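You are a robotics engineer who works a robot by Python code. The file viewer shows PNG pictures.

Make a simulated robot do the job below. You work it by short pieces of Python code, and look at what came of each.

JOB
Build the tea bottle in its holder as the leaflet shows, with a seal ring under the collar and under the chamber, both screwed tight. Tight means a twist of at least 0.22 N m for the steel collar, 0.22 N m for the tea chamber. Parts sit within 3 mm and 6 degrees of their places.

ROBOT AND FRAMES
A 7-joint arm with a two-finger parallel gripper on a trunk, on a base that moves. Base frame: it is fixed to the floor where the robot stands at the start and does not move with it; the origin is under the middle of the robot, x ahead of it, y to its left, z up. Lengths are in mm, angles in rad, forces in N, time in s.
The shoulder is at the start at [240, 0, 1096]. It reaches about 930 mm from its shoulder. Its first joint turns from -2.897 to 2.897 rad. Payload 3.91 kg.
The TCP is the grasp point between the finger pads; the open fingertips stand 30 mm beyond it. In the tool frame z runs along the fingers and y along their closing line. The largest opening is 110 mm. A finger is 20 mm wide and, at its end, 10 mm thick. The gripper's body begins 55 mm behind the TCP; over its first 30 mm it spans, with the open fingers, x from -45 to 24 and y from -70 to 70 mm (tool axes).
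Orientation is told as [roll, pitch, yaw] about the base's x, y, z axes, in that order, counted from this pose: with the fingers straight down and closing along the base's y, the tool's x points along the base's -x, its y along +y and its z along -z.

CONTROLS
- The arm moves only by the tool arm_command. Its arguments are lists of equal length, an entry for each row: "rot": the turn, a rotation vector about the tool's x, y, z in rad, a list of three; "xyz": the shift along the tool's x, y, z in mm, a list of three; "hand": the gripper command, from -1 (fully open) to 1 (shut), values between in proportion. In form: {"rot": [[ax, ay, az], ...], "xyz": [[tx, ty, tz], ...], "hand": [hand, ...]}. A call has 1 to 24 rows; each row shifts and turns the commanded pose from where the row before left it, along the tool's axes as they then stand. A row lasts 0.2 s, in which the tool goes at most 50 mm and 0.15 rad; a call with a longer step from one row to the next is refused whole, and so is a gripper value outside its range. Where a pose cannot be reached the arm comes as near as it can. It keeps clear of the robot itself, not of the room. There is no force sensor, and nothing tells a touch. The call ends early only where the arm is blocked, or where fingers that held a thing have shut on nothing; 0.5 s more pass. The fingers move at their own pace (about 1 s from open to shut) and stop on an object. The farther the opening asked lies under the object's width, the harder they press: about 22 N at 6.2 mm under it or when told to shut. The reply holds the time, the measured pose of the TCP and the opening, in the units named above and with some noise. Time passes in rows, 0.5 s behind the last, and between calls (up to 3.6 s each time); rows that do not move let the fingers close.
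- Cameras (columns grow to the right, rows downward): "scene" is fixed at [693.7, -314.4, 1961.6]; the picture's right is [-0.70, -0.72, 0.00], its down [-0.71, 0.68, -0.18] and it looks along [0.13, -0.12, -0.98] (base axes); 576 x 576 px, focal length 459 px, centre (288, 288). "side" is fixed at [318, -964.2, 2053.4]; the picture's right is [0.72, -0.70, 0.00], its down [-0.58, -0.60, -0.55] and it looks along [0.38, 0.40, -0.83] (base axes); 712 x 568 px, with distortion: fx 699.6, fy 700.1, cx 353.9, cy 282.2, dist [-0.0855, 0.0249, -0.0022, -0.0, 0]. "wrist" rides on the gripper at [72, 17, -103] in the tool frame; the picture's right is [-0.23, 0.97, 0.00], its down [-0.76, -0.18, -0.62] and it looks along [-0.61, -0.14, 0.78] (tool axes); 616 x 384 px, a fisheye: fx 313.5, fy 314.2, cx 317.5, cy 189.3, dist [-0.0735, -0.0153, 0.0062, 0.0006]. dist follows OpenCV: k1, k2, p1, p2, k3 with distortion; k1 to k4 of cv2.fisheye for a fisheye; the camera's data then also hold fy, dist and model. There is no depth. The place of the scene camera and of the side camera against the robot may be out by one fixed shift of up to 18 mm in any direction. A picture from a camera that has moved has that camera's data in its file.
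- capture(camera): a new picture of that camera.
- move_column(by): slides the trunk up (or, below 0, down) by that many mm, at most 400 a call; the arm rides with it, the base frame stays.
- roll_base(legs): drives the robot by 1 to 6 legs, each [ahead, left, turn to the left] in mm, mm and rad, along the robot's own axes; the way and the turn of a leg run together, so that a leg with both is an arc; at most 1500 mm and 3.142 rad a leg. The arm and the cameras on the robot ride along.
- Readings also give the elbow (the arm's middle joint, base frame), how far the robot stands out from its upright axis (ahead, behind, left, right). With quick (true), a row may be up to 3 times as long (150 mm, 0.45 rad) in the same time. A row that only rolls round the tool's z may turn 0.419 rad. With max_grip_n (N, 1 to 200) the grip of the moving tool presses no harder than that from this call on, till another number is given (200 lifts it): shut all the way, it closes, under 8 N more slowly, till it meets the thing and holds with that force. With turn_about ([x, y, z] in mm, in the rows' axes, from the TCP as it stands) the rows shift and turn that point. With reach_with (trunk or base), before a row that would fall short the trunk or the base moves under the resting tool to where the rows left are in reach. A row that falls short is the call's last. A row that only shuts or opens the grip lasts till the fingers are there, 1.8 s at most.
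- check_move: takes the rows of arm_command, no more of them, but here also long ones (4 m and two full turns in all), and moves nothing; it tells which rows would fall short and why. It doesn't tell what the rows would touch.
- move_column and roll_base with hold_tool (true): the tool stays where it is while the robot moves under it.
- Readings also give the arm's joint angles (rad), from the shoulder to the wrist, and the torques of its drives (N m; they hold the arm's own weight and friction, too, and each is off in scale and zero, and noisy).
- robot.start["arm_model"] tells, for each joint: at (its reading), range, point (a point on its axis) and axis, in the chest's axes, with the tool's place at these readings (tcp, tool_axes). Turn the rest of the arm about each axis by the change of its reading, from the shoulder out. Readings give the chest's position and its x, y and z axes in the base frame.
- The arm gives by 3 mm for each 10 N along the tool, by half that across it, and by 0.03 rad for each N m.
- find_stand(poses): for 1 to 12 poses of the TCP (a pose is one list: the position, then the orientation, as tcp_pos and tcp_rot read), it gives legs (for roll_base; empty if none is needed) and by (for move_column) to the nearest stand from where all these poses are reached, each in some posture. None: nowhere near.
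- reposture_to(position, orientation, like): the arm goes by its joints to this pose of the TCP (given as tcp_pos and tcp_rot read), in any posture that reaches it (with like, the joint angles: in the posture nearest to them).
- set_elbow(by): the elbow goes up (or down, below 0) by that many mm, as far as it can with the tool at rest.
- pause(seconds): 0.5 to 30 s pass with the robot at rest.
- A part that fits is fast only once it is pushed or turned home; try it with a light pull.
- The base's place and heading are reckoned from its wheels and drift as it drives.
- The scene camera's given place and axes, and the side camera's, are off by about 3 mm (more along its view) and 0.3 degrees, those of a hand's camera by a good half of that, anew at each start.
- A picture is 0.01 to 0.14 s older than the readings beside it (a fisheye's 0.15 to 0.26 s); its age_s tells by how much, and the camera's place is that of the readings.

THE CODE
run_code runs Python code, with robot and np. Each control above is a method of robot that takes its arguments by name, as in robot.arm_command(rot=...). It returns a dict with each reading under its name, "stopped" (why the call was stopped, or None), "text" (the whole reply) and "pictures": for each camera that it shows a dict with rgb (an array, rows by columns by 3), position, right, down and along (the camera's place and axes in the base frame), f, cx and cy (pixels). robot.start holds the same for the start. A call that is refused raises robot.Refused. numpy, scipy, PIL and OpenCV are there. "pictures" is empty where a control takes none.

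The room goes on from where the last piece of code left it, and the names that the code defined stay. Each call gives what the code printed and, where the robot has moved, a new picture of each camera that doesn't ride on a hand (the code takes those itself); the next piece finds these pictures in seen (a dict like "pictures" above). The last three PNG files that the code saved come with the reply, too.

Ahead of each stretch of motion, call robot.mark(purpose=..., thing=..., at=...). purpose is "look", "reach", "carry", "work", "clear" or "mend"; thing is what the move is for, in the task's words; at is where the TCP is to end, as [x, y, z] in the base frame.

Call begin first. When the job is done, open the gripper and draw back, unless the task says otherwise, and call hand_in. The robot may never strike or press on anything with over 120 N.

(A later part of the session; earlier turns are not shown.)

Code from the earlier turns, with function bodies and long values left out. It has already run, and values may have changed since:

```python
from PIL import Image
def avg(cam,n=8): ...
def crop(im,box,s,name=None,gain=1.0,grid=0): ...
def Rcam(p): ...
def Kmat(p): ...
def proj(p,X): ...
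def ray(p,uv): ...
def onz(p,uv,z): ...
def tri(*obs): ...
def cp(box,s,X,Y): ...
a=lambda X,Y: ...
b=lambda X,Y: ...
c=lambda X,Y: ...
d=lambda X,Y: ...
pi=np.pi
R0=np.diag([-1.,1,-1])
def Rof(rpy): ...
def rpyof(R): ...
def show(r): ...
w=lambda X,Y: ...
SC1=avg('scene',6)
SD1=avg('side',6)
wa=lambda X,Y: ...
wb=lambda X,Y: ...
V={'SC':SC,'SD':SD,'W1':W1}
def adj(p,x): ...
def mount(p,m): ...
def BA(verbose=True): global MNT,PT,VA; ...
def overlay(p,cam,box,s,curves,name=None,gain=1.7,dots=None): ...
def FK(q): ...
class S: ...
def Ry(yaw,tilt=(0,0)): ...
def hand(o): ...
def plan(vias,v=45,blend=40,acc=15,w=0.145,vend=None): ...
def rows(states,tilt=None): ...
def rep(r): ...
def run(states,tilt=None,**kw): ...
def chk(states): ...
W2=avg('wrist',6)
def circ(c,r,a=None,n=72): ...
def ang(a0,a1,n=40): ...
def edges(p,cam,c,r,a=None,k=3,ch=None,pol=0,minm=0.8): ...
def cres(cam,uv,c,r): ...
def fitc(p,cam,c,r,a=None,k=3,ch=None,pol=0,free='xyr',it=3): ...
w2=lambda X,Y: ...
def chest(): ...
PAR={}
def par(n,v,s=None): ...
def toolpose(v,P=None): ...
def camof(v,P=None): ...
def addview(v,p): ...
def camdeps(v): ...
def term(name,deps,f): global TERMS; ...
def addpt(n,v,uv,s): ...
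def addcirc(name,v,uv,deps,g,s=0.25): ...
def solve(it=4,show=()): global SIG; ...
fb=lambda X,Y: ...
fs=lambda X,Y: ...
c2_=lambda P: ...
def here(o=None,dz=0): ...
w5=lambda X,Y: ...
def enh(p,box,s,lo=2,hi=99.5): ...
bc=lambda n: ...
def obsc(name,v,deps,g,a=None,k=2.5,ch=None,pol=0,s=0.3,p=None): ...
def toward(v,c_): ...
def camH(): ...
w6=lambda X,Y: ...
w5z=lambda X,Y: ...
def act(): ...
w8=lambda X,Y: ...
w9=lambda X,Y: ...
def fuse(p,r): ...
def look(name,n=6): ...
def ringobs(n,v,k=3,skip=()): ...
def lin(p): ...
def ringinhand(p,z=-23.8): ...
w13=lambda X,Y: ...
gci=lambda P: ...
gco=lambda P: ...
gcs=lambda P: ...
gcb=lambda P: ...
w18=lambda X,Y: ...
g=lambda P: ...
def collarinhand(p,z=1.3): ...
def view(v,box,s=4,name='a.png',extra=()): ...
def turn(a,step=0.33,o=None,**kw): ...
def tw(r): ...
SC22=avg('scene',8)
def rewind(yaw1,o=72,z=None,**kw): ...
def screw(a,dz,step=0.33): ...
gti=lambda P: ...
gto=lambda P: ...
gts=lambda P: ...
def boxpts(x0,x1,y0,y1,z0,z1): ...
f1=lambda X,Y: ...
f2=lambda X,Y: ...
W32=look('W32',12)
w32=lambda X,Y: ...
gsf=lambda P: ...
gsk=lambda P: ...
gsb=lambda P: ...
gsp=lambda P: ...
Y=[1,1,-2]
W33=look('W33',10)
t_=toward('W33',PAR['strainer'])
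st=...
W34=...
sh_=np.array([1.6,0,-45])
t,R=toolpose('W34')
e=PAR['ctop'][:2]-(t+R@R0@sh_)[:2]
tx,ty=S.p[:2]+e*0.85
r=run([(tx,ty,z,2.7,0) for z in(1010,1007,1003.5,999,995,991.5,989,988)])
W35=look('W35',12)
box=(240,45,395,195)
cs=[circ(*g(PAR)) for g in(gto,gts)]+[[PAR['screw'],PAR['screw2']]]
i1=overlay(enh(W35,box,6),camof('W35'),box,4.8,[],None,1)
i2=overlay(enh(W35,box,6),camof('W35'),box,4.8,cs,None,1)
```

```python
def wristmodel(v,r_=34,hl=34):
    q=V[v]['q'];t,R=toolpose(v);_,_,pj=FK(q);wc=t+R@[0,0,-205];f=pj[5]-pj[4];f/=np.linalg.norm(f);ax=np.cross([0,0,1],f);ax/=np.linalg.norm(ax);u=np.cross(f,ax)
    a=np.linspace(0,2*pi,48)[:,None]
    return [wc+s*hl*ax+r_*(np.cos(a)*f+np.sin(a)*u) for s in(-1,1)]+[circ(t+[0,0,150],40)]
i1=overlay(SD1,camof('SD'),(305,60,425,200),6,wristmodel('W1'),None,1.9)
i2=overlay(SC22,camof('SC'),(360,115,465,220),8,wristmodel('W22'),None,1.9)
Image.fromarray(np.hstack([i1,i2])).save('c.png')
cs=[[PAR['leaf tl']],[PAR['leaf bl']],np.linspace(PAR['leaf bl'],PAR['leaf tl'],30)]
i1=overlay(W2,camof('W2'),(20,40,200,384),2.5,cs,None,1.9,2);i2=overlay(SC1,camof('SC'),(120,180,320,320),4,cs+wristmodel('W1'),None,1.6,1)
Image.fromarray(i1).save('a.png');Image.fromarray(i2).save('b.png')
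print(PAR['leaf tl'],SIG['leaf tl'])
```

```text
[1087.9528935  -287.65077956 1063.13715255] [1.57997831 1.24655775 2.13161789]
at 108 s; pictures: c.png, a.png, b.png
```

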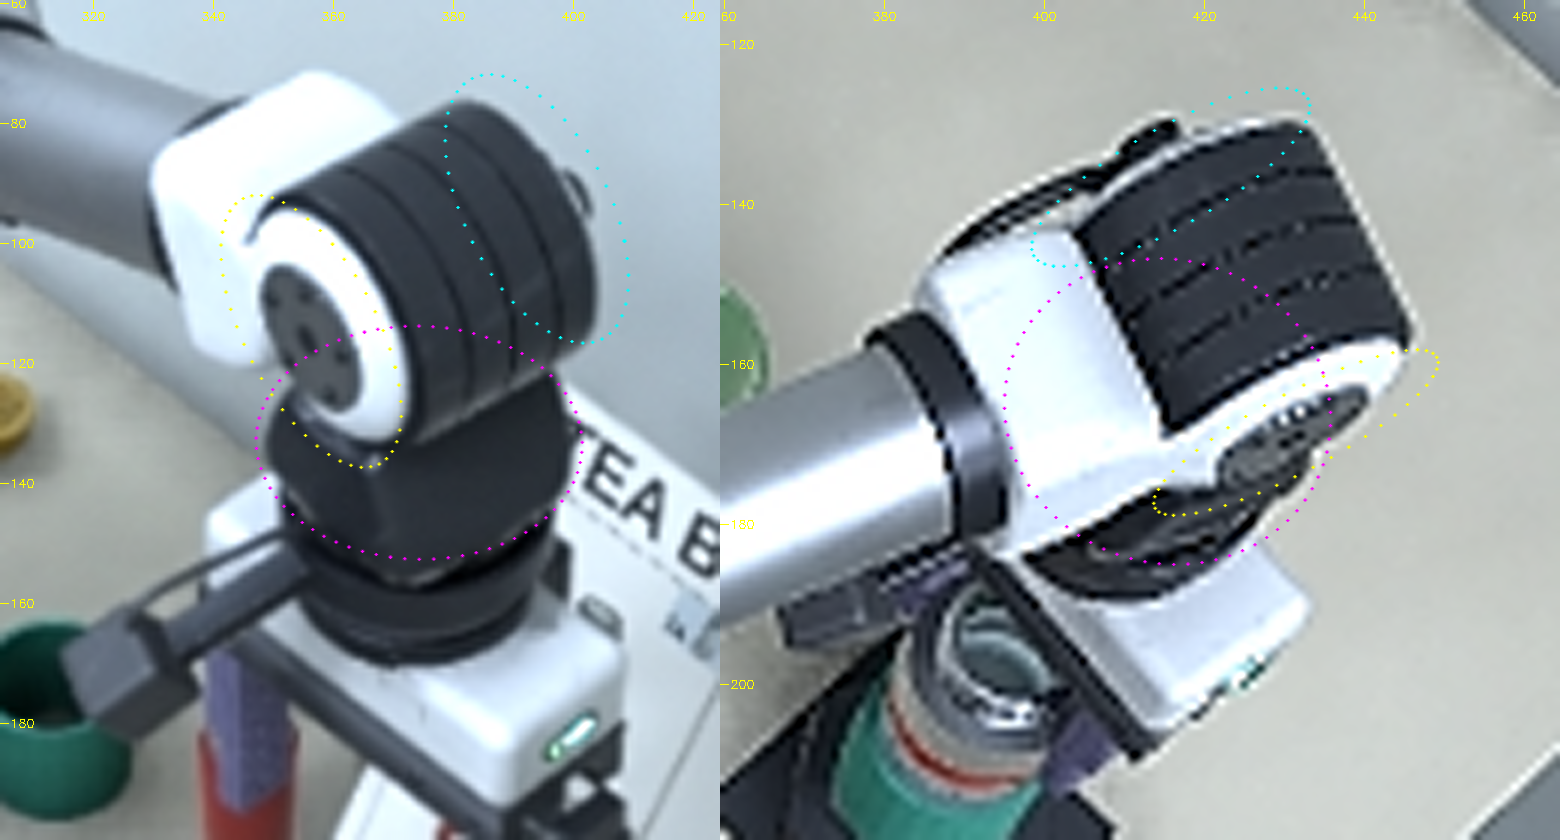

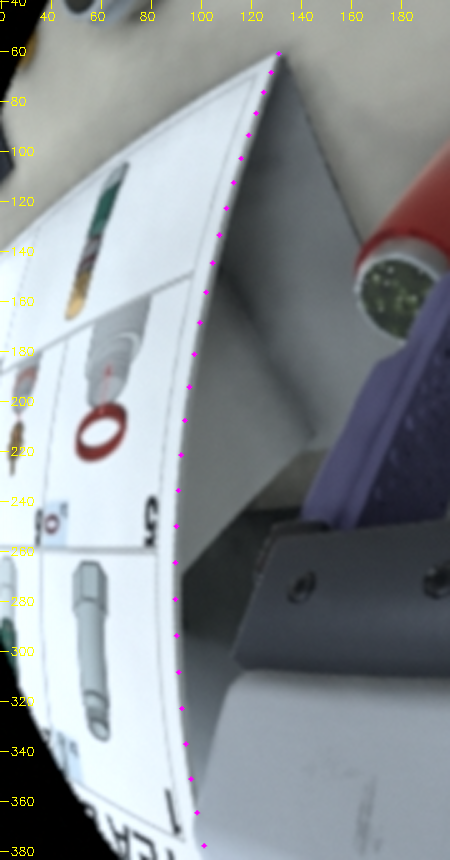

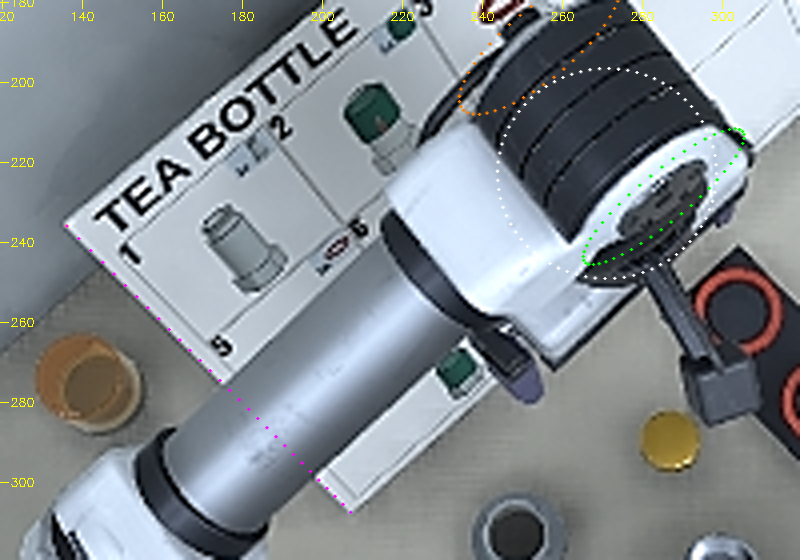

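```python
HP=np.vstack([boxpts(-24,24,-57,57,-55,-90),boxpts(-45,-20,-22,22,-55,-100),boxpts(58,100,2,38,-88,-130),boxpts(-10,10,-52,52,30,-55)]+[circ([0,0,z],r_,n=24) for z,r_ in((-110,36),(-135,40),(-160,42),(-185,47),(-205,47),(-235,47))])
u_,v_=np.meshgrid(np.linspace(0,1,85),np.linspace(0,1,60))
LF=(PAR['leaf bl']+u_[...,None]*(PAR['leaf br']-PAR['leaf bl'])+v_[...,None]*(PAR['leaf tl']-PAR['leaf bl'])).reshape(-1,3)
from scipy.spatial import cKDTree
LT=cKDTree(LF);FT=cKDTree(np.vstack([circ([1014.3,-217.7,z],19,n=24) for z in range(800,895,5)]))
def clear(st,extra=None):
    Q=np.vstack([np.r_[S.p,S.yaw,S.open],st]);H=HP if extra is None else np.vstack([HP,extra])
    for i in range(1,len(Q)):
        X=np.vstack([q[:3]+H@Ry(q[3]).T for q in np.linspace(Q[i-1],Q[i],4)])
        print(Q[i].round(2),'leaflet',LT.query(X)[0].min().round(),'wall',(1181-X[:,0].max()).round(),'flask',FT.query(X)[0].min().round())
YC=4.70
o_=S.open;S.open=36
st=plan([(794.6,-775.1,1045,2.7,40),(880,-330,1045,4.05,66),(1010,-175,1015,4.6,72),(1098,-200,975,YC,72),(1103.5,-221,935,YC,72),(1103.5,-221,915,YC,72)],blend=[24,100,50,25,10],v=49,acc=16)
clear(st);chk(st);S.open=o_
```

```text
[ 795.33 -775.11 1003.84    2.7    37.11] leaflet 165.0 wall 296.0 flask 532.0
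[ 795.35 -772.12 1035.06    2.71   39.48] leaflet 173.0 wall 296.0 flask 534.0
[ 803.44 -729.01 1045.      2.84   42.69] leaflet 188.0 wall 283.0 flask 498.0
[ 812.53 -681.67 1045.      2.98   45.46] leaflet 178.0 wall 270.0 flask 452.0
[ 821.61 -634.33 1045.      3.13   48.22] leaflet 170.0 wall 259.0 flask 408.0
[ 830.69 -587.   1045.      3.27   50.99] leaflet 159.0 wall 246.0 flask 367.0
[ 839.77 -539.66 1045.      3.41   53.75] leaflet 151.0 wall 235.0 flask 329.0
[ 848.86 -492.32 1045.      3.56   56.52] leaflet 144.0 wall 225.0 flask 294.0
[ 857.94 -444.98 1045.      3.7    59.28] leaflet 139.0 wall 218.0 flask 263.0
[ 868.15 -397.95 1044.65    3.84   61.99] leaflet 127.0 wall 212.0 flask 235.0
[ 883.69 -352.4  1042.61    3.99   64.45] leaflet 110.0 wall 203.0 flask 200.0
[ 905.07 -309.06 1038.7     4.13   66.58] leaflet 88.0 wall 189.0 flask 160.0
[ 931.77 -268.99 1033.01    4.27   68.34] leaflet 61.0 wall 172.0 flask 125.0
[ 962.27 -231.91 1026.02    4.4    69.8 ] leaflet 46.0 wall 152.0 flask 106.0
[ 994.86 -197.12 1017.88    4.53   71.17] leaflet 46.0 wall 126.0 flask 98.0
[1037.9  -184.6  1002.06    4.63   71.95] leaflet 61.0 wall 84.0 flask 82.0
[1080.91 -195.28  982.5     4.68   72.  ] leaflet 47.0 wall 42.0 flask 63.0
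[1101.27 -212.49  951.2     4.7    72.  ] leaflet 30.0 wall 22.0 flask 35.0
[1103.5  -220.98  926.09    4.7    72.  ] leaflet 25.0 wall 20.0 flask 19.0
[1103.5 -221.   915.     4.7   72. ] leaflet 25.0 wall 20.0 flask 18.0
20 rows: every row is in reach
at 108 s; pictures: scene, side
```

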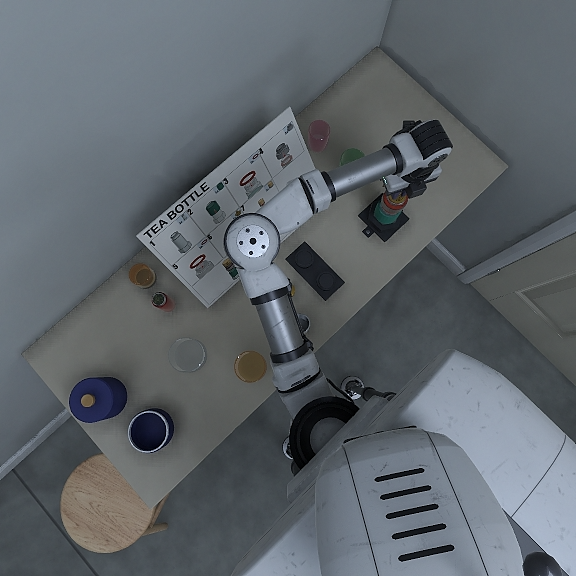

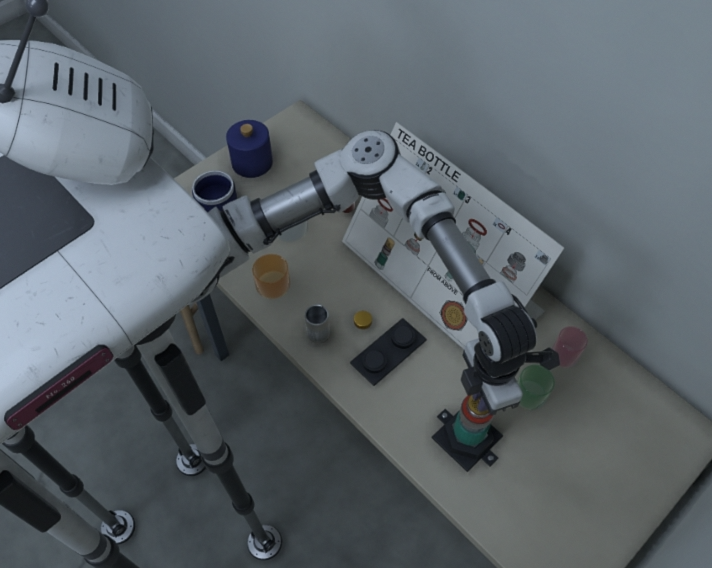

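```python
robot.mark(purpose='clear',thing='strainer',at=[795,-775,1040])
r=run([(795,-775.2,990.5,2.7,0),(795,-775.2,990.5,2.7,36)])
W36=look('W36',8)
box=(240,45,395,195)
overlay(enh(W36,box,6),camof('W36'),box,4.8,[],'b.png',1)
robot.mark(purpose='reach',thing='tea chamber',at=[1103,-221,855])
st=plan([(794.6,-775.1,1045,2.7,40),(880,-330,1045,4.05,66),(1010,-175,1015,4.6,72),(1096,-200,975,YC,72),(1103.5,-221,935,YC,72),(1103.5,-221,915,YC,72)],blend=[24,100,50,25,10],v=49,acc=11)
r=run(st)
W37=look('W37',12)
crop(W37['fl'],(0,0,616,300),2.4,'c.png',1.9,50)
box=(255,35,385,185)
cs=[circ(PAR['cham'],25.5),circ(PAR['cham']-[0,0,60],25.5),circ(PAR['cham']-[0,0,46],25.5)]
i1=overlay(enh(W37,box,6),camof('W37'),box,5.6,[],None,1);i2=overlay(enh(W37,box,6),camof('W37'),box,5.6,cs,None,1)
Image.fromarray(np.hstack([i1,i2])).save('a.png')
```

```text
t 108.6 stop None cmd [ 795.  -775.2  990.5] 2.7 | err [-0.8 -0.2  0.5] [ 0.    -0.001 -0.003] | grip 36.4
   q [0.283, 1.862, 1.593, 1.642, 1.281, 1.529, -1.471] tau [0.58, 18.42, -7.75, 0.37, -0.09, -0.11, -0.12] elbow [883.8, -426.4, 1203.8] trunk [-611.0, 71.0] cmd-FK [ 463.5 -294.7 1097.9] FKrot [ 0.0001  0.0006 -0.003 ]
W36 tcp [ 794.14 -775.32  990.2 ]
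t 113.4 stop None cmd [1103.5 -221.   915. ] 4.7 | err [-0.1 -0.6  0. ] [ 0.001  0.004 -0.003] | grip 71.8
   q [-0.944, 1.676, 1.613, 1.623, 1.468, 1.529, -2.229] tau [0.57, 19.04, -7.66, 1.67, 0.03, -0.25, -0.16] elbow [799.9, -24.6, 1134.6] trunk [-611.0, 71.0] cmd-FK [ 462.9 -294.  1097.2] FKrot [ 0.0037  0.0043 -0.0037]
W37 tcp [1102.89 -221.56  915.35]
at 113 s; pictures: scene, side, b.png, c.png, a.png
```

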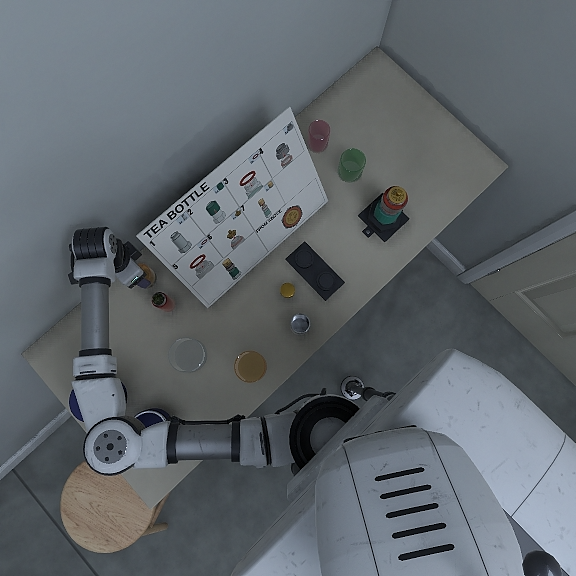

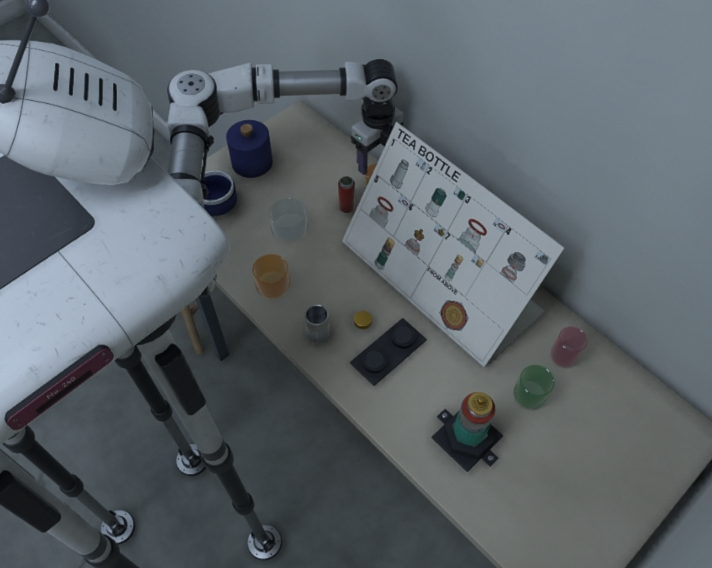

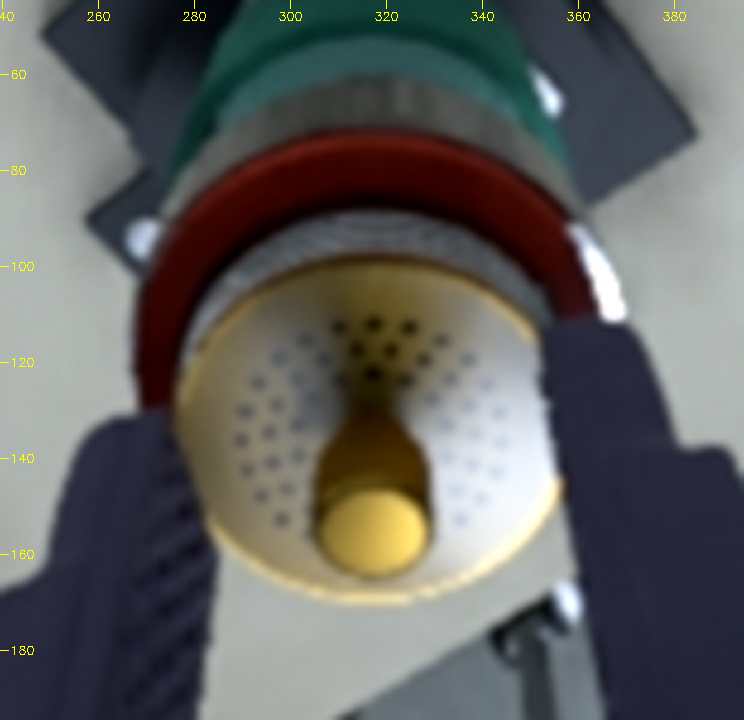

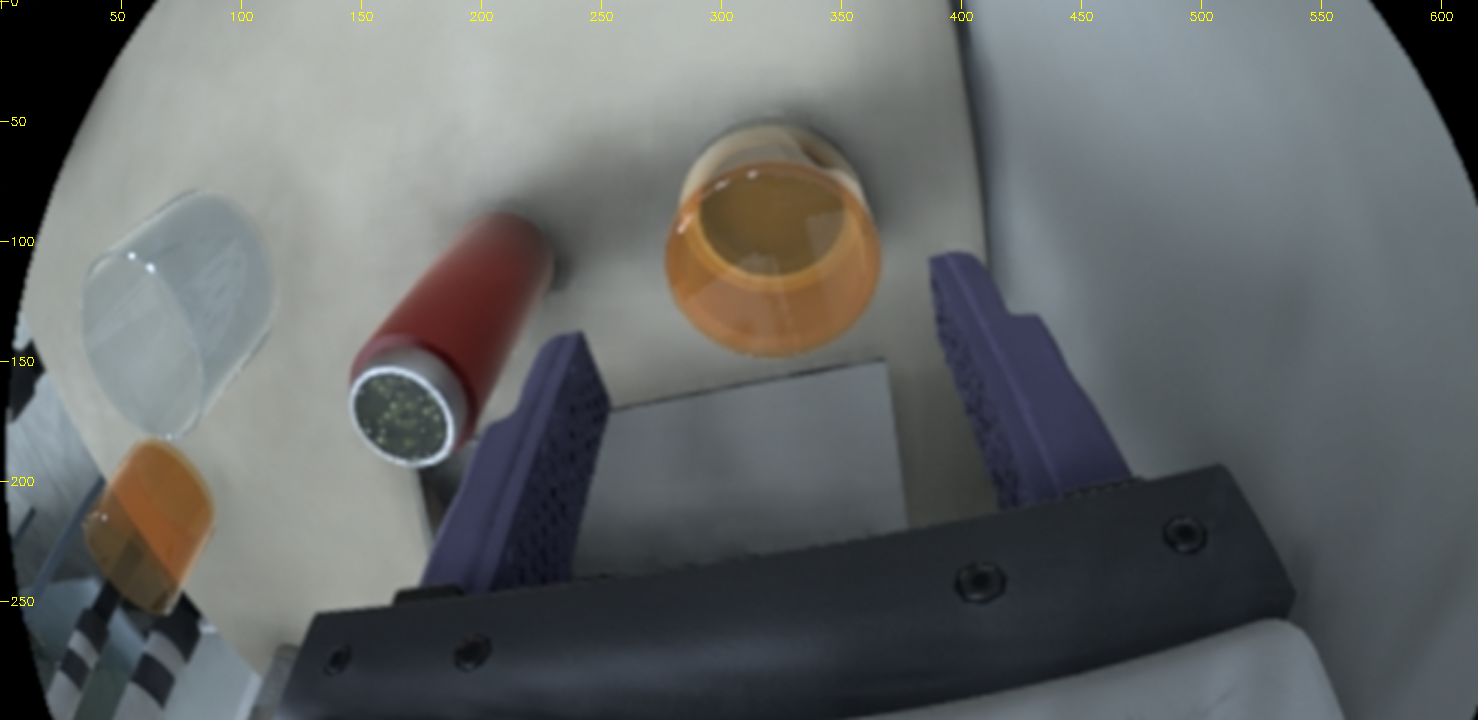

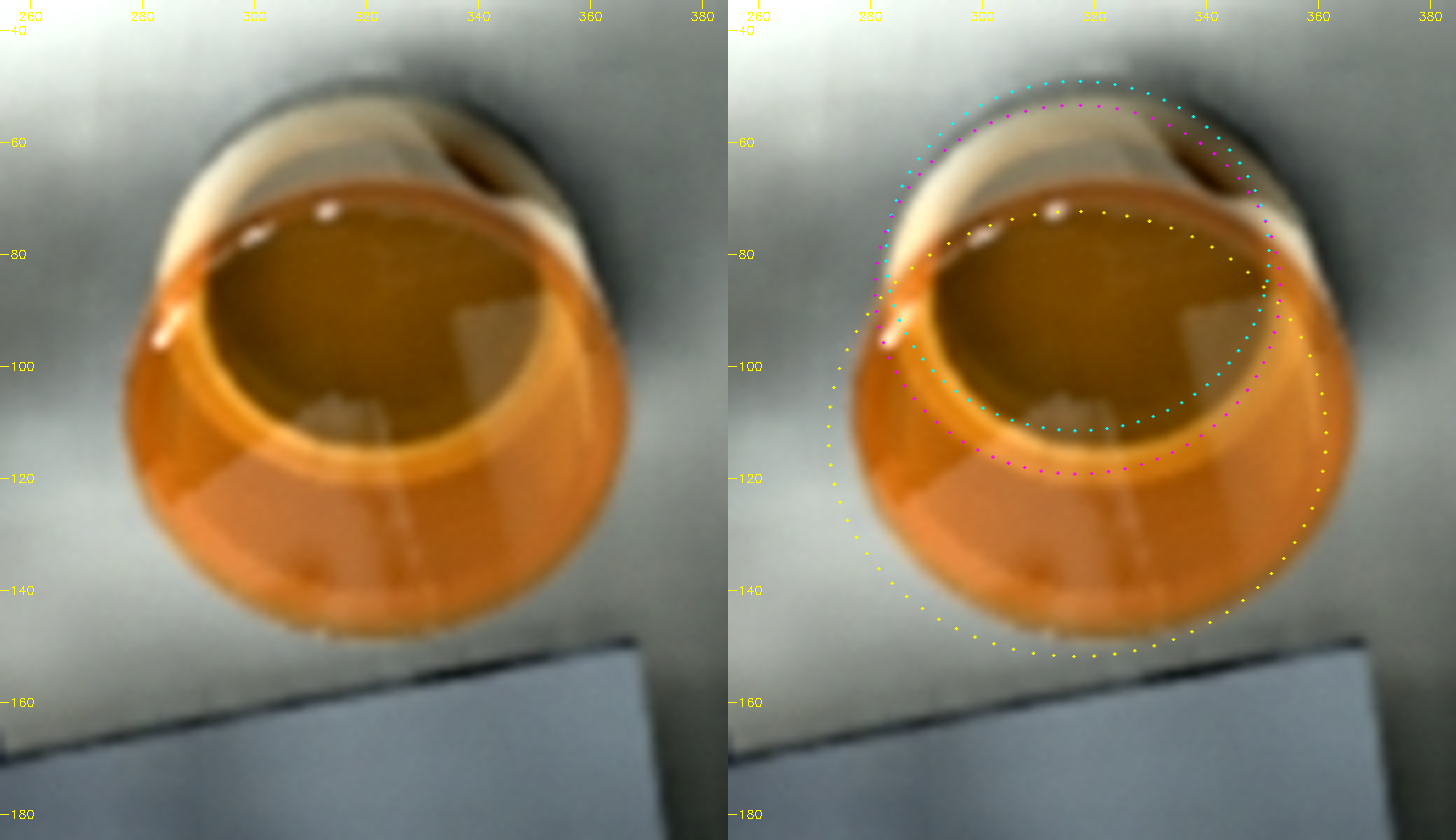

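```python
par('cham',[1106.3,-221.3,852]);par('cm',[26.5,22,38,3,54],[2,2,5,1,3])  # radius, bore, top to rim's top, lid thickness, height
dm=['cham','cm']
gmt=lambda P:(P['cham'],P['cm'][0]);gmi=lambda P:(P['cham']-[0,0,P['cm'][2]],P['cm'][1]);gmr=lambda P:(P['cham']-[0,0,P['cm'][2]],P['cm'][0]);gml=lambda P:(P['cham']-[0,0,P['cm'][3]],P['cm'][0]);gmb=lambda P:(P['cham']-[0,0,P['cm'][4]],P['cm'][0])
O=[1,0,-1]
for k in(3,1.5):
    t_=toward('W37',PAR['cham']);obsc('mt','W37',dm,gmt,ang(t_+90,t_+270),k,O,-1);obsc('ml','W37',dm,gml,ang(t_-60,t_+60),k,O,-1);obsc('mi','W37',dm,gmi,ang(t_+90,t_+270),k,[1,0,0],1);obsc('mr','W37',dm,gmr,ang(t_-70,t_+70),k,[1,0,0],-1,0.5)
    t_=toward('W2',PAR['cham']);obsc('mt','W2',dm,gmt,ang(t_+130,t_+260),k,O,-1,0.4);obsc('mi','W2',dm,gmi,ang(t_-70,t_+50),min(k,2),[1,0,0],1,0.4)
    t_=toward('W32',PAR['cham']);obsc('mi','W32',dm,gmi,ang(t_-80,t_+80),min(k,2),[1,0,0],1,0.5)
    t_=toward('SC',PAR['cham']);obsc('mt','SC',dm,gmt,ang(t_+100,t_+260),1.5,O,-1,0.4)
    solve(2,['cham','cm','mount'])
cs=[circ(*g(PAR),n=48) for g in(gmt,gmi,gmr,gmb)]
i1=overlay(W37,camof('W37'),(265,40,380,155),4.22,cs);i2=overlay(W2,camof('W2'),(195,155,285,245),5.4,cs);i3=overlay(W32,camof('W32'),(5,15,95,105),5.4,cs)
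Image.fromarray(np.hstack([i1[:485],i2[:485],i3[:485]])).save('b.png')
```

```text
mt W37 40 res -0.52 0.7
  ml W37 39 res 0.88 0.82
  mi W37 40 res 0.93 0.34
  mr W37 39 res 0.02 0.52
  mt W2 40 res -0.16 1.0
  mi W2 40 res 0.1 0.8
  mi W32 40 res -0.91 0.71
  mt SC 40 res 0.33 0.38
chi2 291.4 worst [('ml@W37', 20.4), ('bsh@W5', 11.1), ('bsh@W6', 10.8), ('slo@W3', 9.0), ('prior eW6', 8.4), ('prior eW3', 8.0)]
   cham [1105.99 -222.35  851.61] +- [0.3  0.36 0.79]
   cm [26.56 21.59 40.2   2.88 54.  ] +- [0.14 0.11 0.33 0.62 3.  ]
   mount [ 2.1117  0.4769 -2.6048 -0.0036 -0.0029  0.0013] +- [0.2625 0.2174 0.5573 0.0008 0.0011 0.0009]
  mt W37 40 res 0.06 0.22
  ml W37 39 res 0.03 0.46
  mi W37 40 res -0.01 0.19
  mr W37 39 res -0.29 0.14
  mt W2 40 res 0.01 0.32
  mi W2 40 res 0.11 0.18
  mi W32 40 res -0.13 0.21
  mt SC 40 res 0.09 0.06
chi2 282.7 worst [('ml@W37', 14.0), ('bsh@W5', 11.1), ('bsh@W6', 10.8), ('slo@W3', 9.0), ('prior eW6', 8.3), ('prior eW3', 8.0)]
   cham [1106.   -222.34  851.58] +- [0.3  0.36 0.79]
   cm [26.57 21.58 40.18  2.74 54.  ] +- [0.14 0.11 0.32 0.62 3.  ]
   mount [ 2.12    0.4761 -2.6094 -0.0036 -0.003   0.0013] +- [0.2625 0.2177 0.5575 0.0008 0.0011 0.0009]
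at 113 s; pictures: b.png
```

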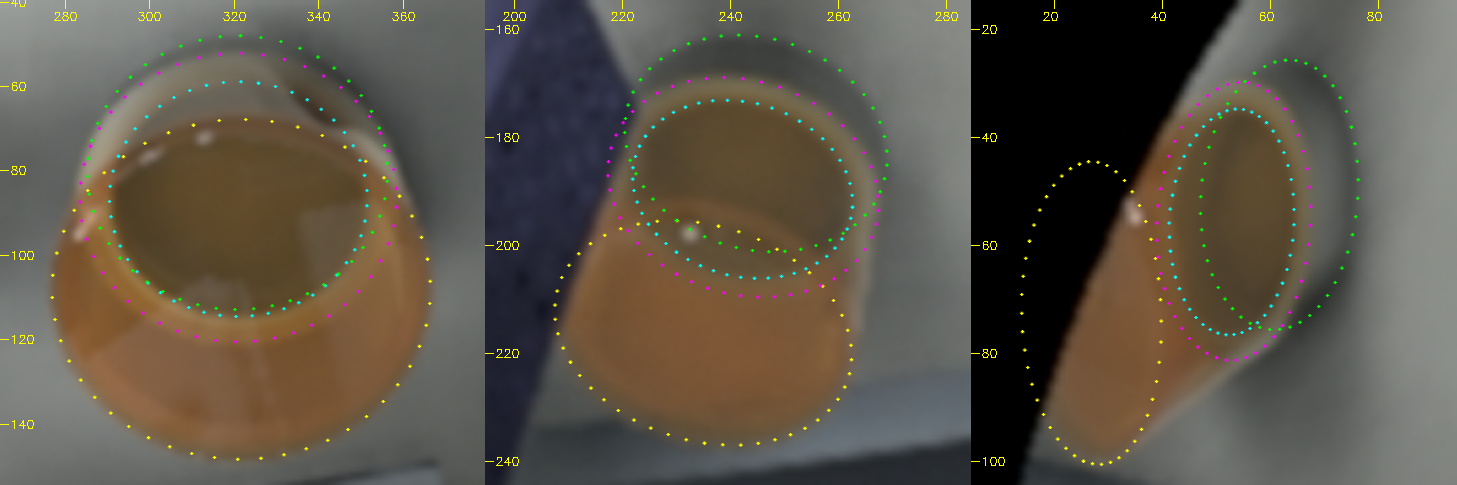

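```python
st=plan([(1106.3,-222.1,890,YC,70),(1106.3,-222.1,848,YC,70)],v=20,acc=10,blend=10);clear(st)
r=run(st)
W38=look('W38',12)
box=(235,50,400,235)
cs=[circ(*g(PAR),n=48) for g in(gmt,gmi,gmr,gmb)]
i1=overlay(enh(W38,box,6),camof('W38'),box,4.4,[],None,1);i2=overlay(enh(W38,box,6),camof('W38'),box,4.4,cs,None,1)
Image.fromarray(np.hstack([i1,i2])).save('a.png')
def chaminhand(p,z):
    ch_=camH();cm=PAR['cm']
    x1,_=fitc(p,ch_,[0,0,z],cm[0],a=ang(-65,40),ch=O,pol=-1,free='xy',k=4)
    x2,_=fitc(p,ch_,[x1[0],x1[1],z-cm[2]],cm[1],a=ang(-100,75),ch=[1,0,0],pol=0,free='xy',k=2)
    x3,_=fitc(p,ch_,[x1[0],x1[1],z-cm[3]],cm[0],a=ang(115,220),ch=O,pol=-1,free='xy',k=3)
    return x1,x2,x3
zc=PAR['cham'][2]-toolpose('W38')[0][2];chaminhand(W38,zc);
```

```text
[1104.51 -221.4   905.99    4.7    71.28] leaflet 26.0 wall 19.0 flask 18.0
[1106.12 -222.03  887.93    4.7    70.13] leaflet 23.0 wall 18.0 flask 19.0
[1106.3  -222.1   869.78    4.7    70.  ] leaflet 21.0 wall 17.0 flask 21.0
[1106.3  -222.1   854.35    4.7    70.  ] leaflet 21.0 wall 17.0 flask 21.0
[1106.3 -222.1  848.     4.7   70. ] leaflet 21.0 wall 17.0 flask 21.0
t 114.8 stop None cmd [1106.3 -222.1  848. ] 4.7 | err [ 0.6 -0.7 -1. ] [ 0.001  0.004 -0.003] | grip 71.8
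   q [-0.929, 1.581, 1.689, 1.604, 1.562, 1.456, -2.231] tau [0.85, 19.51, -7.86, 1.93, -0.03, -0.23, -0.12] elbow [806.4, -28.6, 1095.7] trunk [-611.0, 71.0] cmd-FK [ 462.3 -294.1 1095.9] FKrot [ 0.0004  0.0044 -0.0011]
W38 tcp [1107.13 -222.34  847.98]
  fit [-0.52 -0.01  3.61 26.57] n 40 rms 0.34
  fit [ -0.52   0.14 -36.57  21.58] n 40 rms 0.14
  fit [-1.56  0.22  0.87 26.57] n 34 rms 0.66
at 115 s; pictures: scene, side, a.png
```

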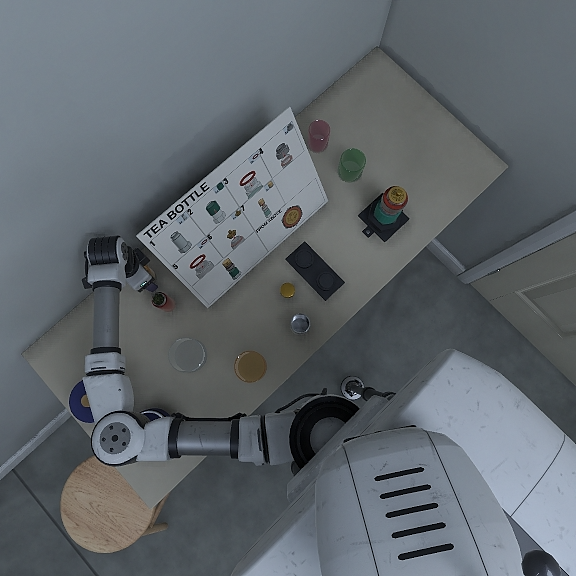

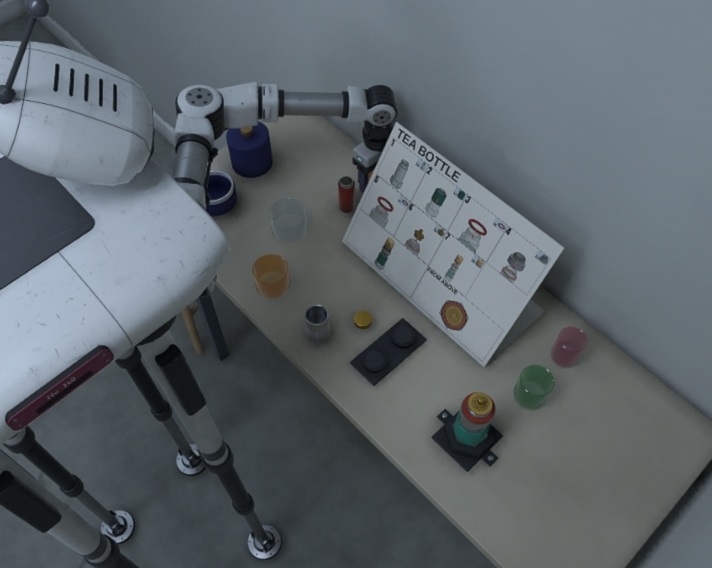

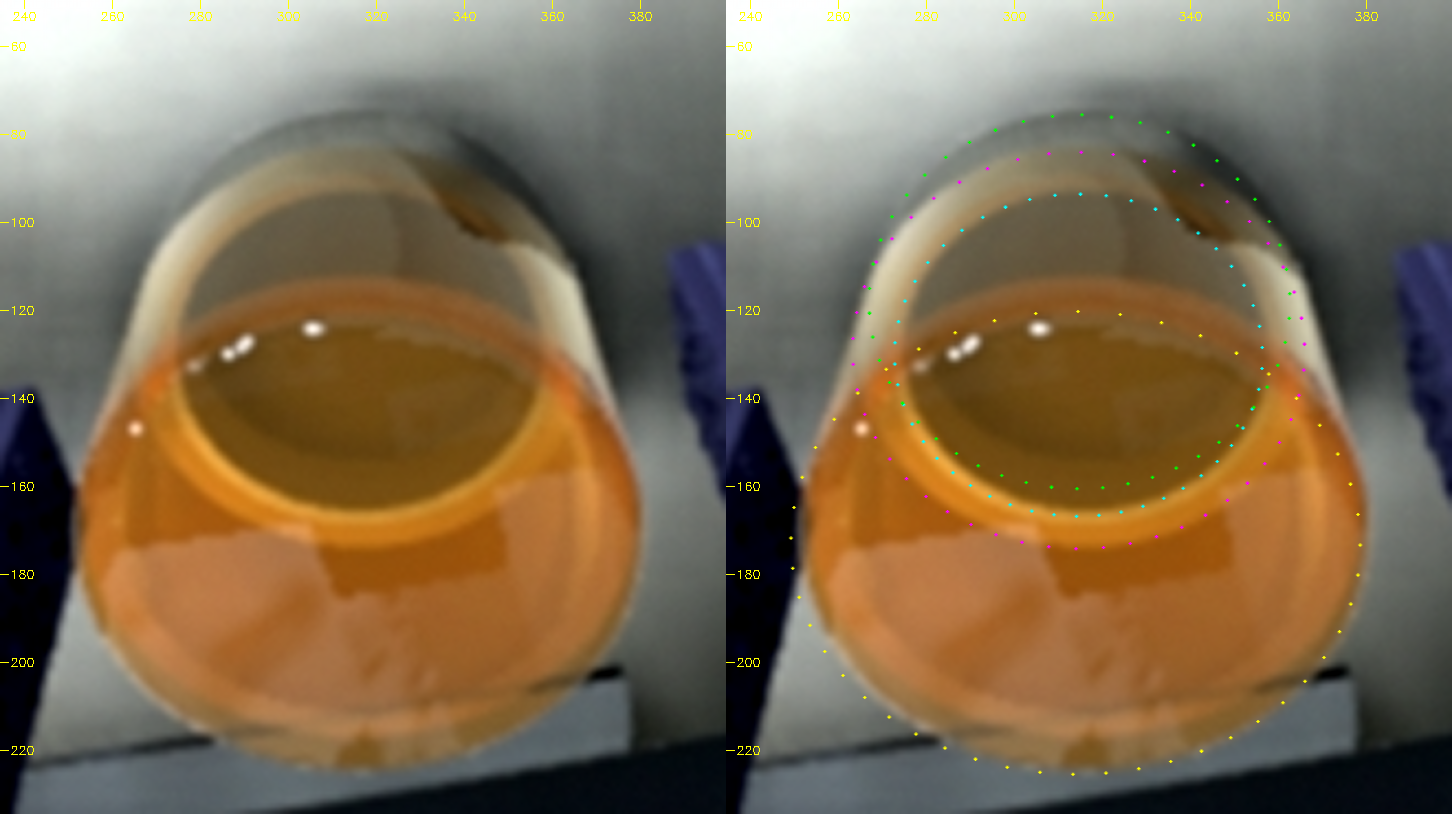

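```python
r=run([here(0)])
st=plan([(1105,-217,900,YC,0),(1092,-195,990,YC,0),(1005,-175,1030,4.62,0),(880,-330,1055,4.4,0),(794.2,-774.9,1058,4.05,0),(794.2,-774.9,1014,4.05,0)],blend=[25,30,50,100,24],v=49,acc=13)
clear(st,circ([0,0,50],27,n=24))
if 49<r['grip_width']<55 and 'every row' in chk(st):
    robot.mark(purpose='carry',thing='tea chamber',at=[794,-775,1000])
    r=run(st)
    W39=look('W39',14)
    box=(235,35,400,235)
    cs=[circ(*g(PAR)) for g in(gto,gts)]+[[PAR['screw'],PAR['screw2']],circ(PAR['ctop']+[0,0,18.5],5.7,n=20)]
    i1=overlay(enh(W39,box,6),camof('W39'),box,4.4,[],None,1);i2=overlay(enh(W39,box,6),camof('W39'),box,4.4,cs,None,1)
    Image.fromarray(np.hstack([i1,i2])).save('a.png');chaminhand(W39,zc)
```

```text
t 116.1 stop None cmd [1106.3 -222.1  848. ] 4.7 | err [ 0.6 -0.8 -0.8] [-0.001  0.004 -0.003] | grip 53.0
   q [-0.93, 1.581, 1.689, 1.606, 1.562, 1.456, -2.229] tau [0.2, 19.77, -7.8, 2.16, -0.02, -0.29, -0.15] elbow [806.4, -28.6, 1095.7] trunk [-611.0, 71.0] cmd-FK [ 462.8 -294.  1095.9] FKrot [ 0.0003  0.0046 -0.0041]
[1105.98 -220.85  860.75    4.7     0.  ] leaflet 22.0 wall 17.0 flask 21.0
[1105.2  -218.17  886.22    4.7     0.  ] leaflet 22.0 wall 18.0 flask 20.0
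[1101.56 -211.18  923.82    4.7     0.  ] leaflet 26.0 wall 19.0 flask 17.0
[1094.19 -199.77  970.14    4.7     0.  ] leaflet 33.0 wall 22.0 flask 17.0
[1063.21 -188.38 1003.23    4.67    0.  ] leaflet 43.0 wall 29.0 flask 47.0
[1019.47 -183.98 1022.35    4.63    0.  ] leaflet 53.0 wall 60.0 flask 64.0
[ 979.82 -206.8  1034.93    4.58    0.  ] leaflet 66.0 wall 103.0 flask 82.0
[ 949.48 -243.85 1041.1     4.52    0.  ] leaflet 55.0 wall 141.0 flask 95.0
[ 920.66 -282.17 1046.76    4.47    0.  ] leaflet 56.0 wall 171.0 flask 104.0
[ 896.43 -323.69 1051.12    4.42    0.  ] leaflet 76.0 wall 199.0 flask 127.0
[ 877.46 -367.98 1054.05    4.38    0.  ] leaflet 98.0 wall 219.0 flask 158.0
[ 863.99 -414.31 1055.51    4.33    0.  ] leaflet 115.0 wall 235.0 flask 194.0
[ 854.6  -461.68 1055.89    4.3     0.  ] leaflet 127.0 wall 245.0 flask 232.0
[ 845.46 -509.11 1056.21    4.26    0.  ] leaflet 134.0 wall 251.0 flask 272.0
[ 836.31 -556.53 1056.53    4.22    0.  ] leaflet 141.0 wall 258.0 flask 313.0
[ 827.17 -603.96 1056.85    4.18    0.  ] leaflet 148.0 wall 264.0 flask 356.0
[ 818.02 -651.39 1057.17    4.15    0.  ] leaflet 156.0 wall 271.0 flask 401.0
[ 808.87 -698.81 1057.49    4.11    0.  ] leaflet 163.0 wall 277.0 flask 440.0
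[ 799.9  -745.37 1057.8     4.07    0.  ] leaflet 172.0 wall 284.0 flask 481.0
[ 794.42 -773.74 1044.64    4.05    0.  ] leaflet 191.0 wall 291.0 flask 522.0
[ 794.2  -774.9  1022.97    4.05    0.  ] leaflet 187.0 wall 295.0 flask 534.0
[ 794.2  -774.9  1014.      4.05    0.  ] leaflet 183.0 wall 295.0 flask 530.0
22 rows: every row is in reach
t 120.9 stop None cmd [ 794.2 -774.9 1014. ] 4.05 | err [-0.7  0.   0.5] [-0.001  0.005 -0.002] | grip 53.0
   q [0.284, 1.922, 1.588, 1.621, 1.218, 1.536, -2.801] tau [0.12, 18.39, -7.59, -0.02, -0.09, -0.07, -0.1] elbow [877.8, -423.6, 1217.6] trunk [-611.0, 71.0] cmd-FK [ 463.7 -294.3 1095.7] FKrot [-0.0004  0.003  -0.0033]
W39 tcp [ 793.12 -774.73 1014.75]
  fit [ 0.58  0.02  3.61 26.57] n 40 rms 0.11
  fit [  0.39   0.36 -36.57  21.58] n 37 rms 0.36
  fit [-0.04  0.98  0.87 26.57] n 25 rms 0.83
at 121 s; pictures: scene, side, a.png
```

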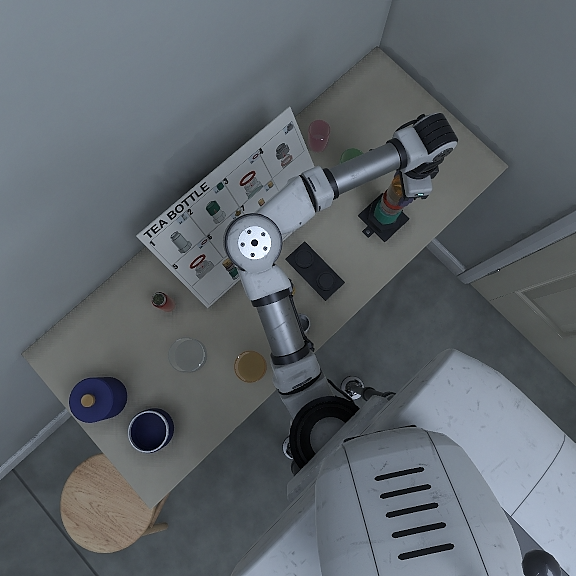

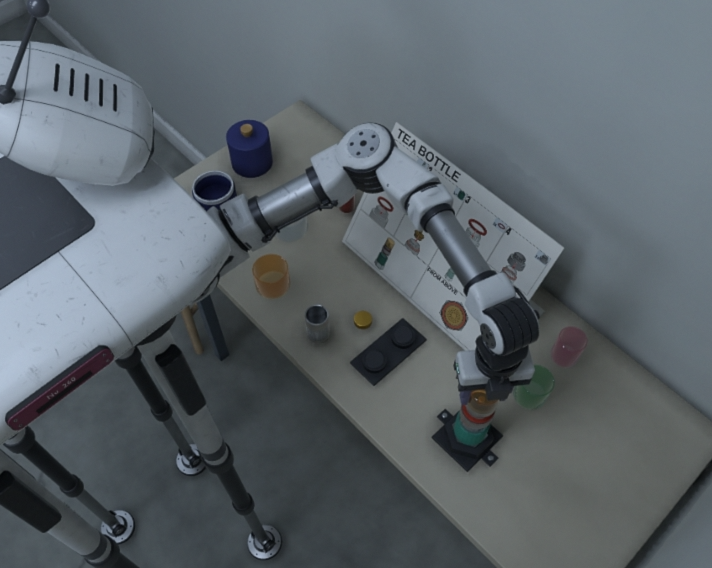

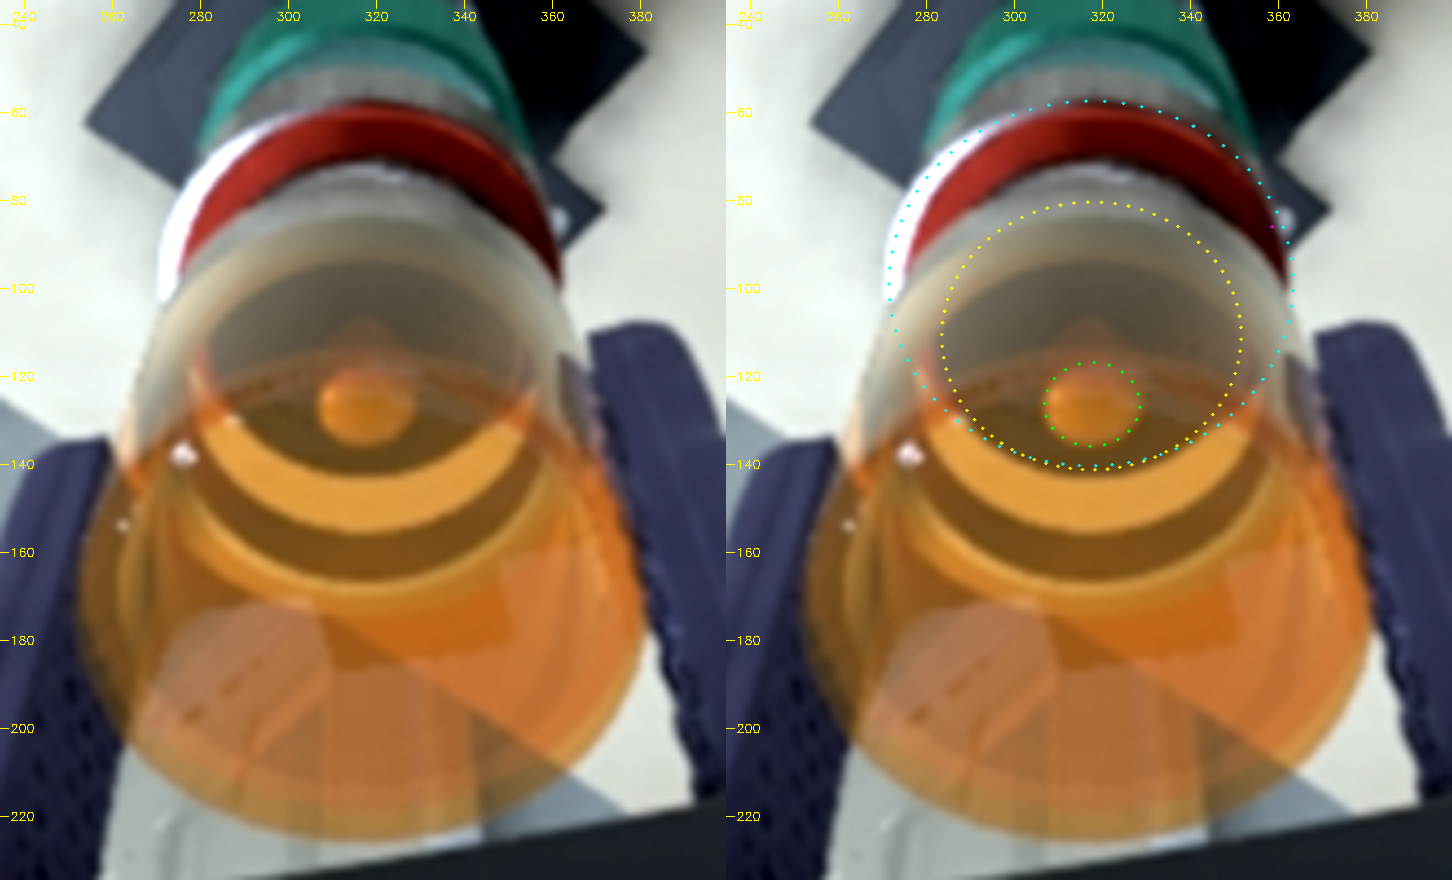

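```python
tx,ty=794.4,-774.8
r=run([(tx,ty,z,4.05,0) for z in(1011.5,1009,1006.5,1004,1001.5,999.5,998)])
W40=look('W40',12)
def view2(v):
    box=(235,35,400,235)
    cs=[circ(*g(PAR)) for g in(gto,gts)]+[[PAR['screw'],PAR['screw2']],circ(PAR['ctop']+[0,0,18.5],5.7,n=20)]
    i1=overlay(enh(V[v],box,6),camof(v),box,4.4,[],None,1);i2=overlay(enh(V[v],box,6),camof(v),box,4.4,cs,None,1)
    Image.fromarray(np.hstack([i1,i2])).save('a.png');chaminhand(V[v],zc)
view2('W40')
```

```text
t 122.5 stop None cmd [ 794.4 -774.8  998. ] 4.05 | err [-0.9  0.5  2.9] [ 0.002  0.005 -0.002] | grip 53.0
   q [0.286, 1.906, 1.606, 1.628, 1.234, 1.518, -2.805] tau [0.88, 16.3, -5.4, 1.32, -0.03, -0.45, -0.17] elbow [879.9, -424.4, 1215.2] trunk [-611.0, 71.0] cmd-FK [ 463.1 -293.5 1093. ] FKrot [ 0.0005  0.0037 -0.0024]
W40 tcp [ 793.31 -774.99 1001.49]
  fit [ 0.49 -0.01  3.61 26.57] n 40 rms 0.09
  fit [  0.19   0.29 -36.57  21.58] n 36 rms 0.12
  fit [-0.89  0.47  0.87 26.57] n 37 rms 1.19
at 123 s; pictures: scene, side, a.png
```

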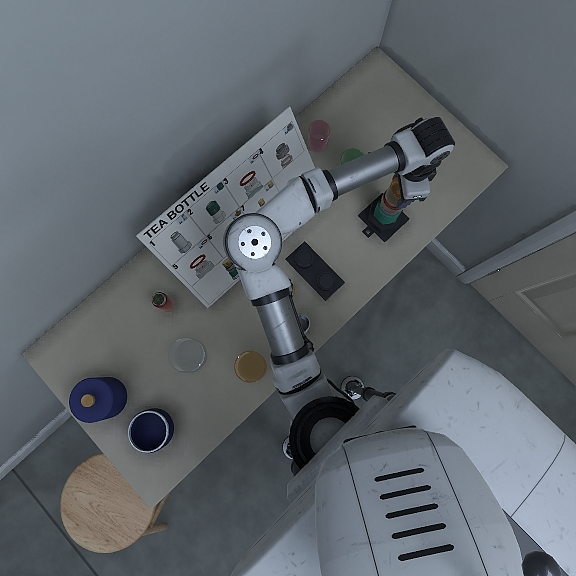

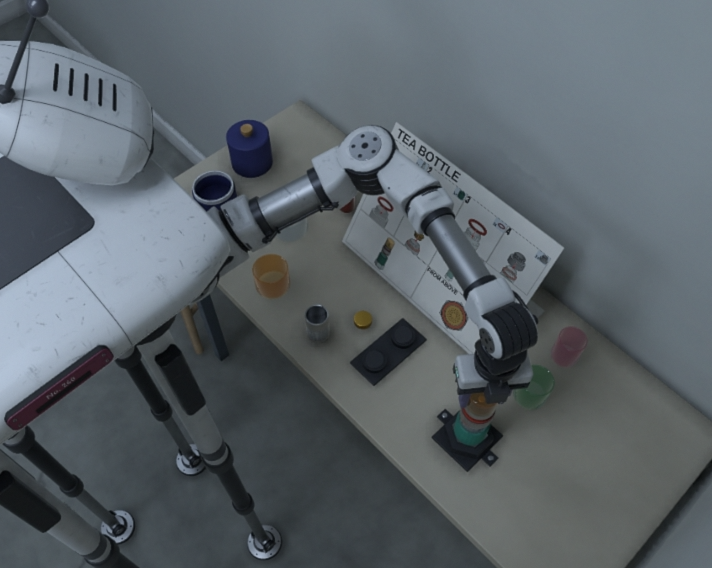

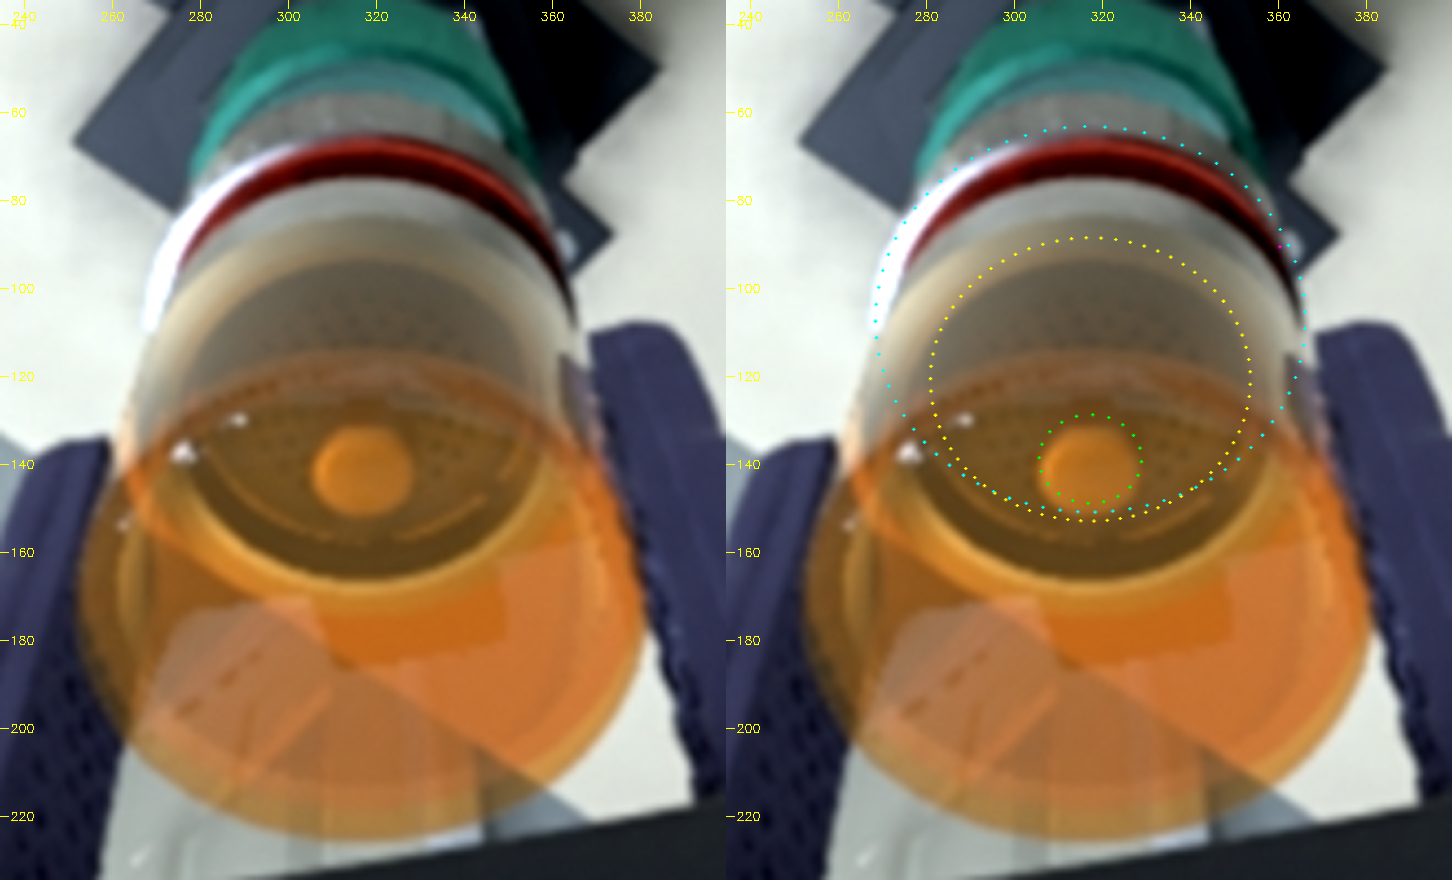

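```python
robot.mark(purpose='work',thing='tea chamber',at=[794,-775,993])
r=screw(5.75,-0.5,0.36)
W41=look('W41',12);view2('W41')
```

```text
t 126.4 stop None cmd [ 794.4 -774.8  997.5] -1.7 | err [-0.4  0.1  1.7] [ 0.     0.003 -0.002] | grip 53.0
   q [0.3, 1.674, 1.395, 1.634, 1.452, 1.738, 2.889] tau [0.18, 17.98, -7.04, 1.93, 0.0, -0.11, -0.11] elbow [893.9, -434.7, 1138.4] trunk [-611.0, 71.0] cmd-FK [ 463.3 -294.4 1095.1] FKrot [ 0.0005  0.003  -0.0007]
W41 tcp [ 794.07 -774.96  999.15]
  fit [ 0.49  0.01  3.61 26.57] n 40 rms 0.1
  fit [  0.26   0.25 -36.57  21.58] n 38 rms 0.34
  fit [ 0.1   1.09  0.87 26.57] n 30 rms 1.11
at 126 s; pictures: scene, side, a.png
```

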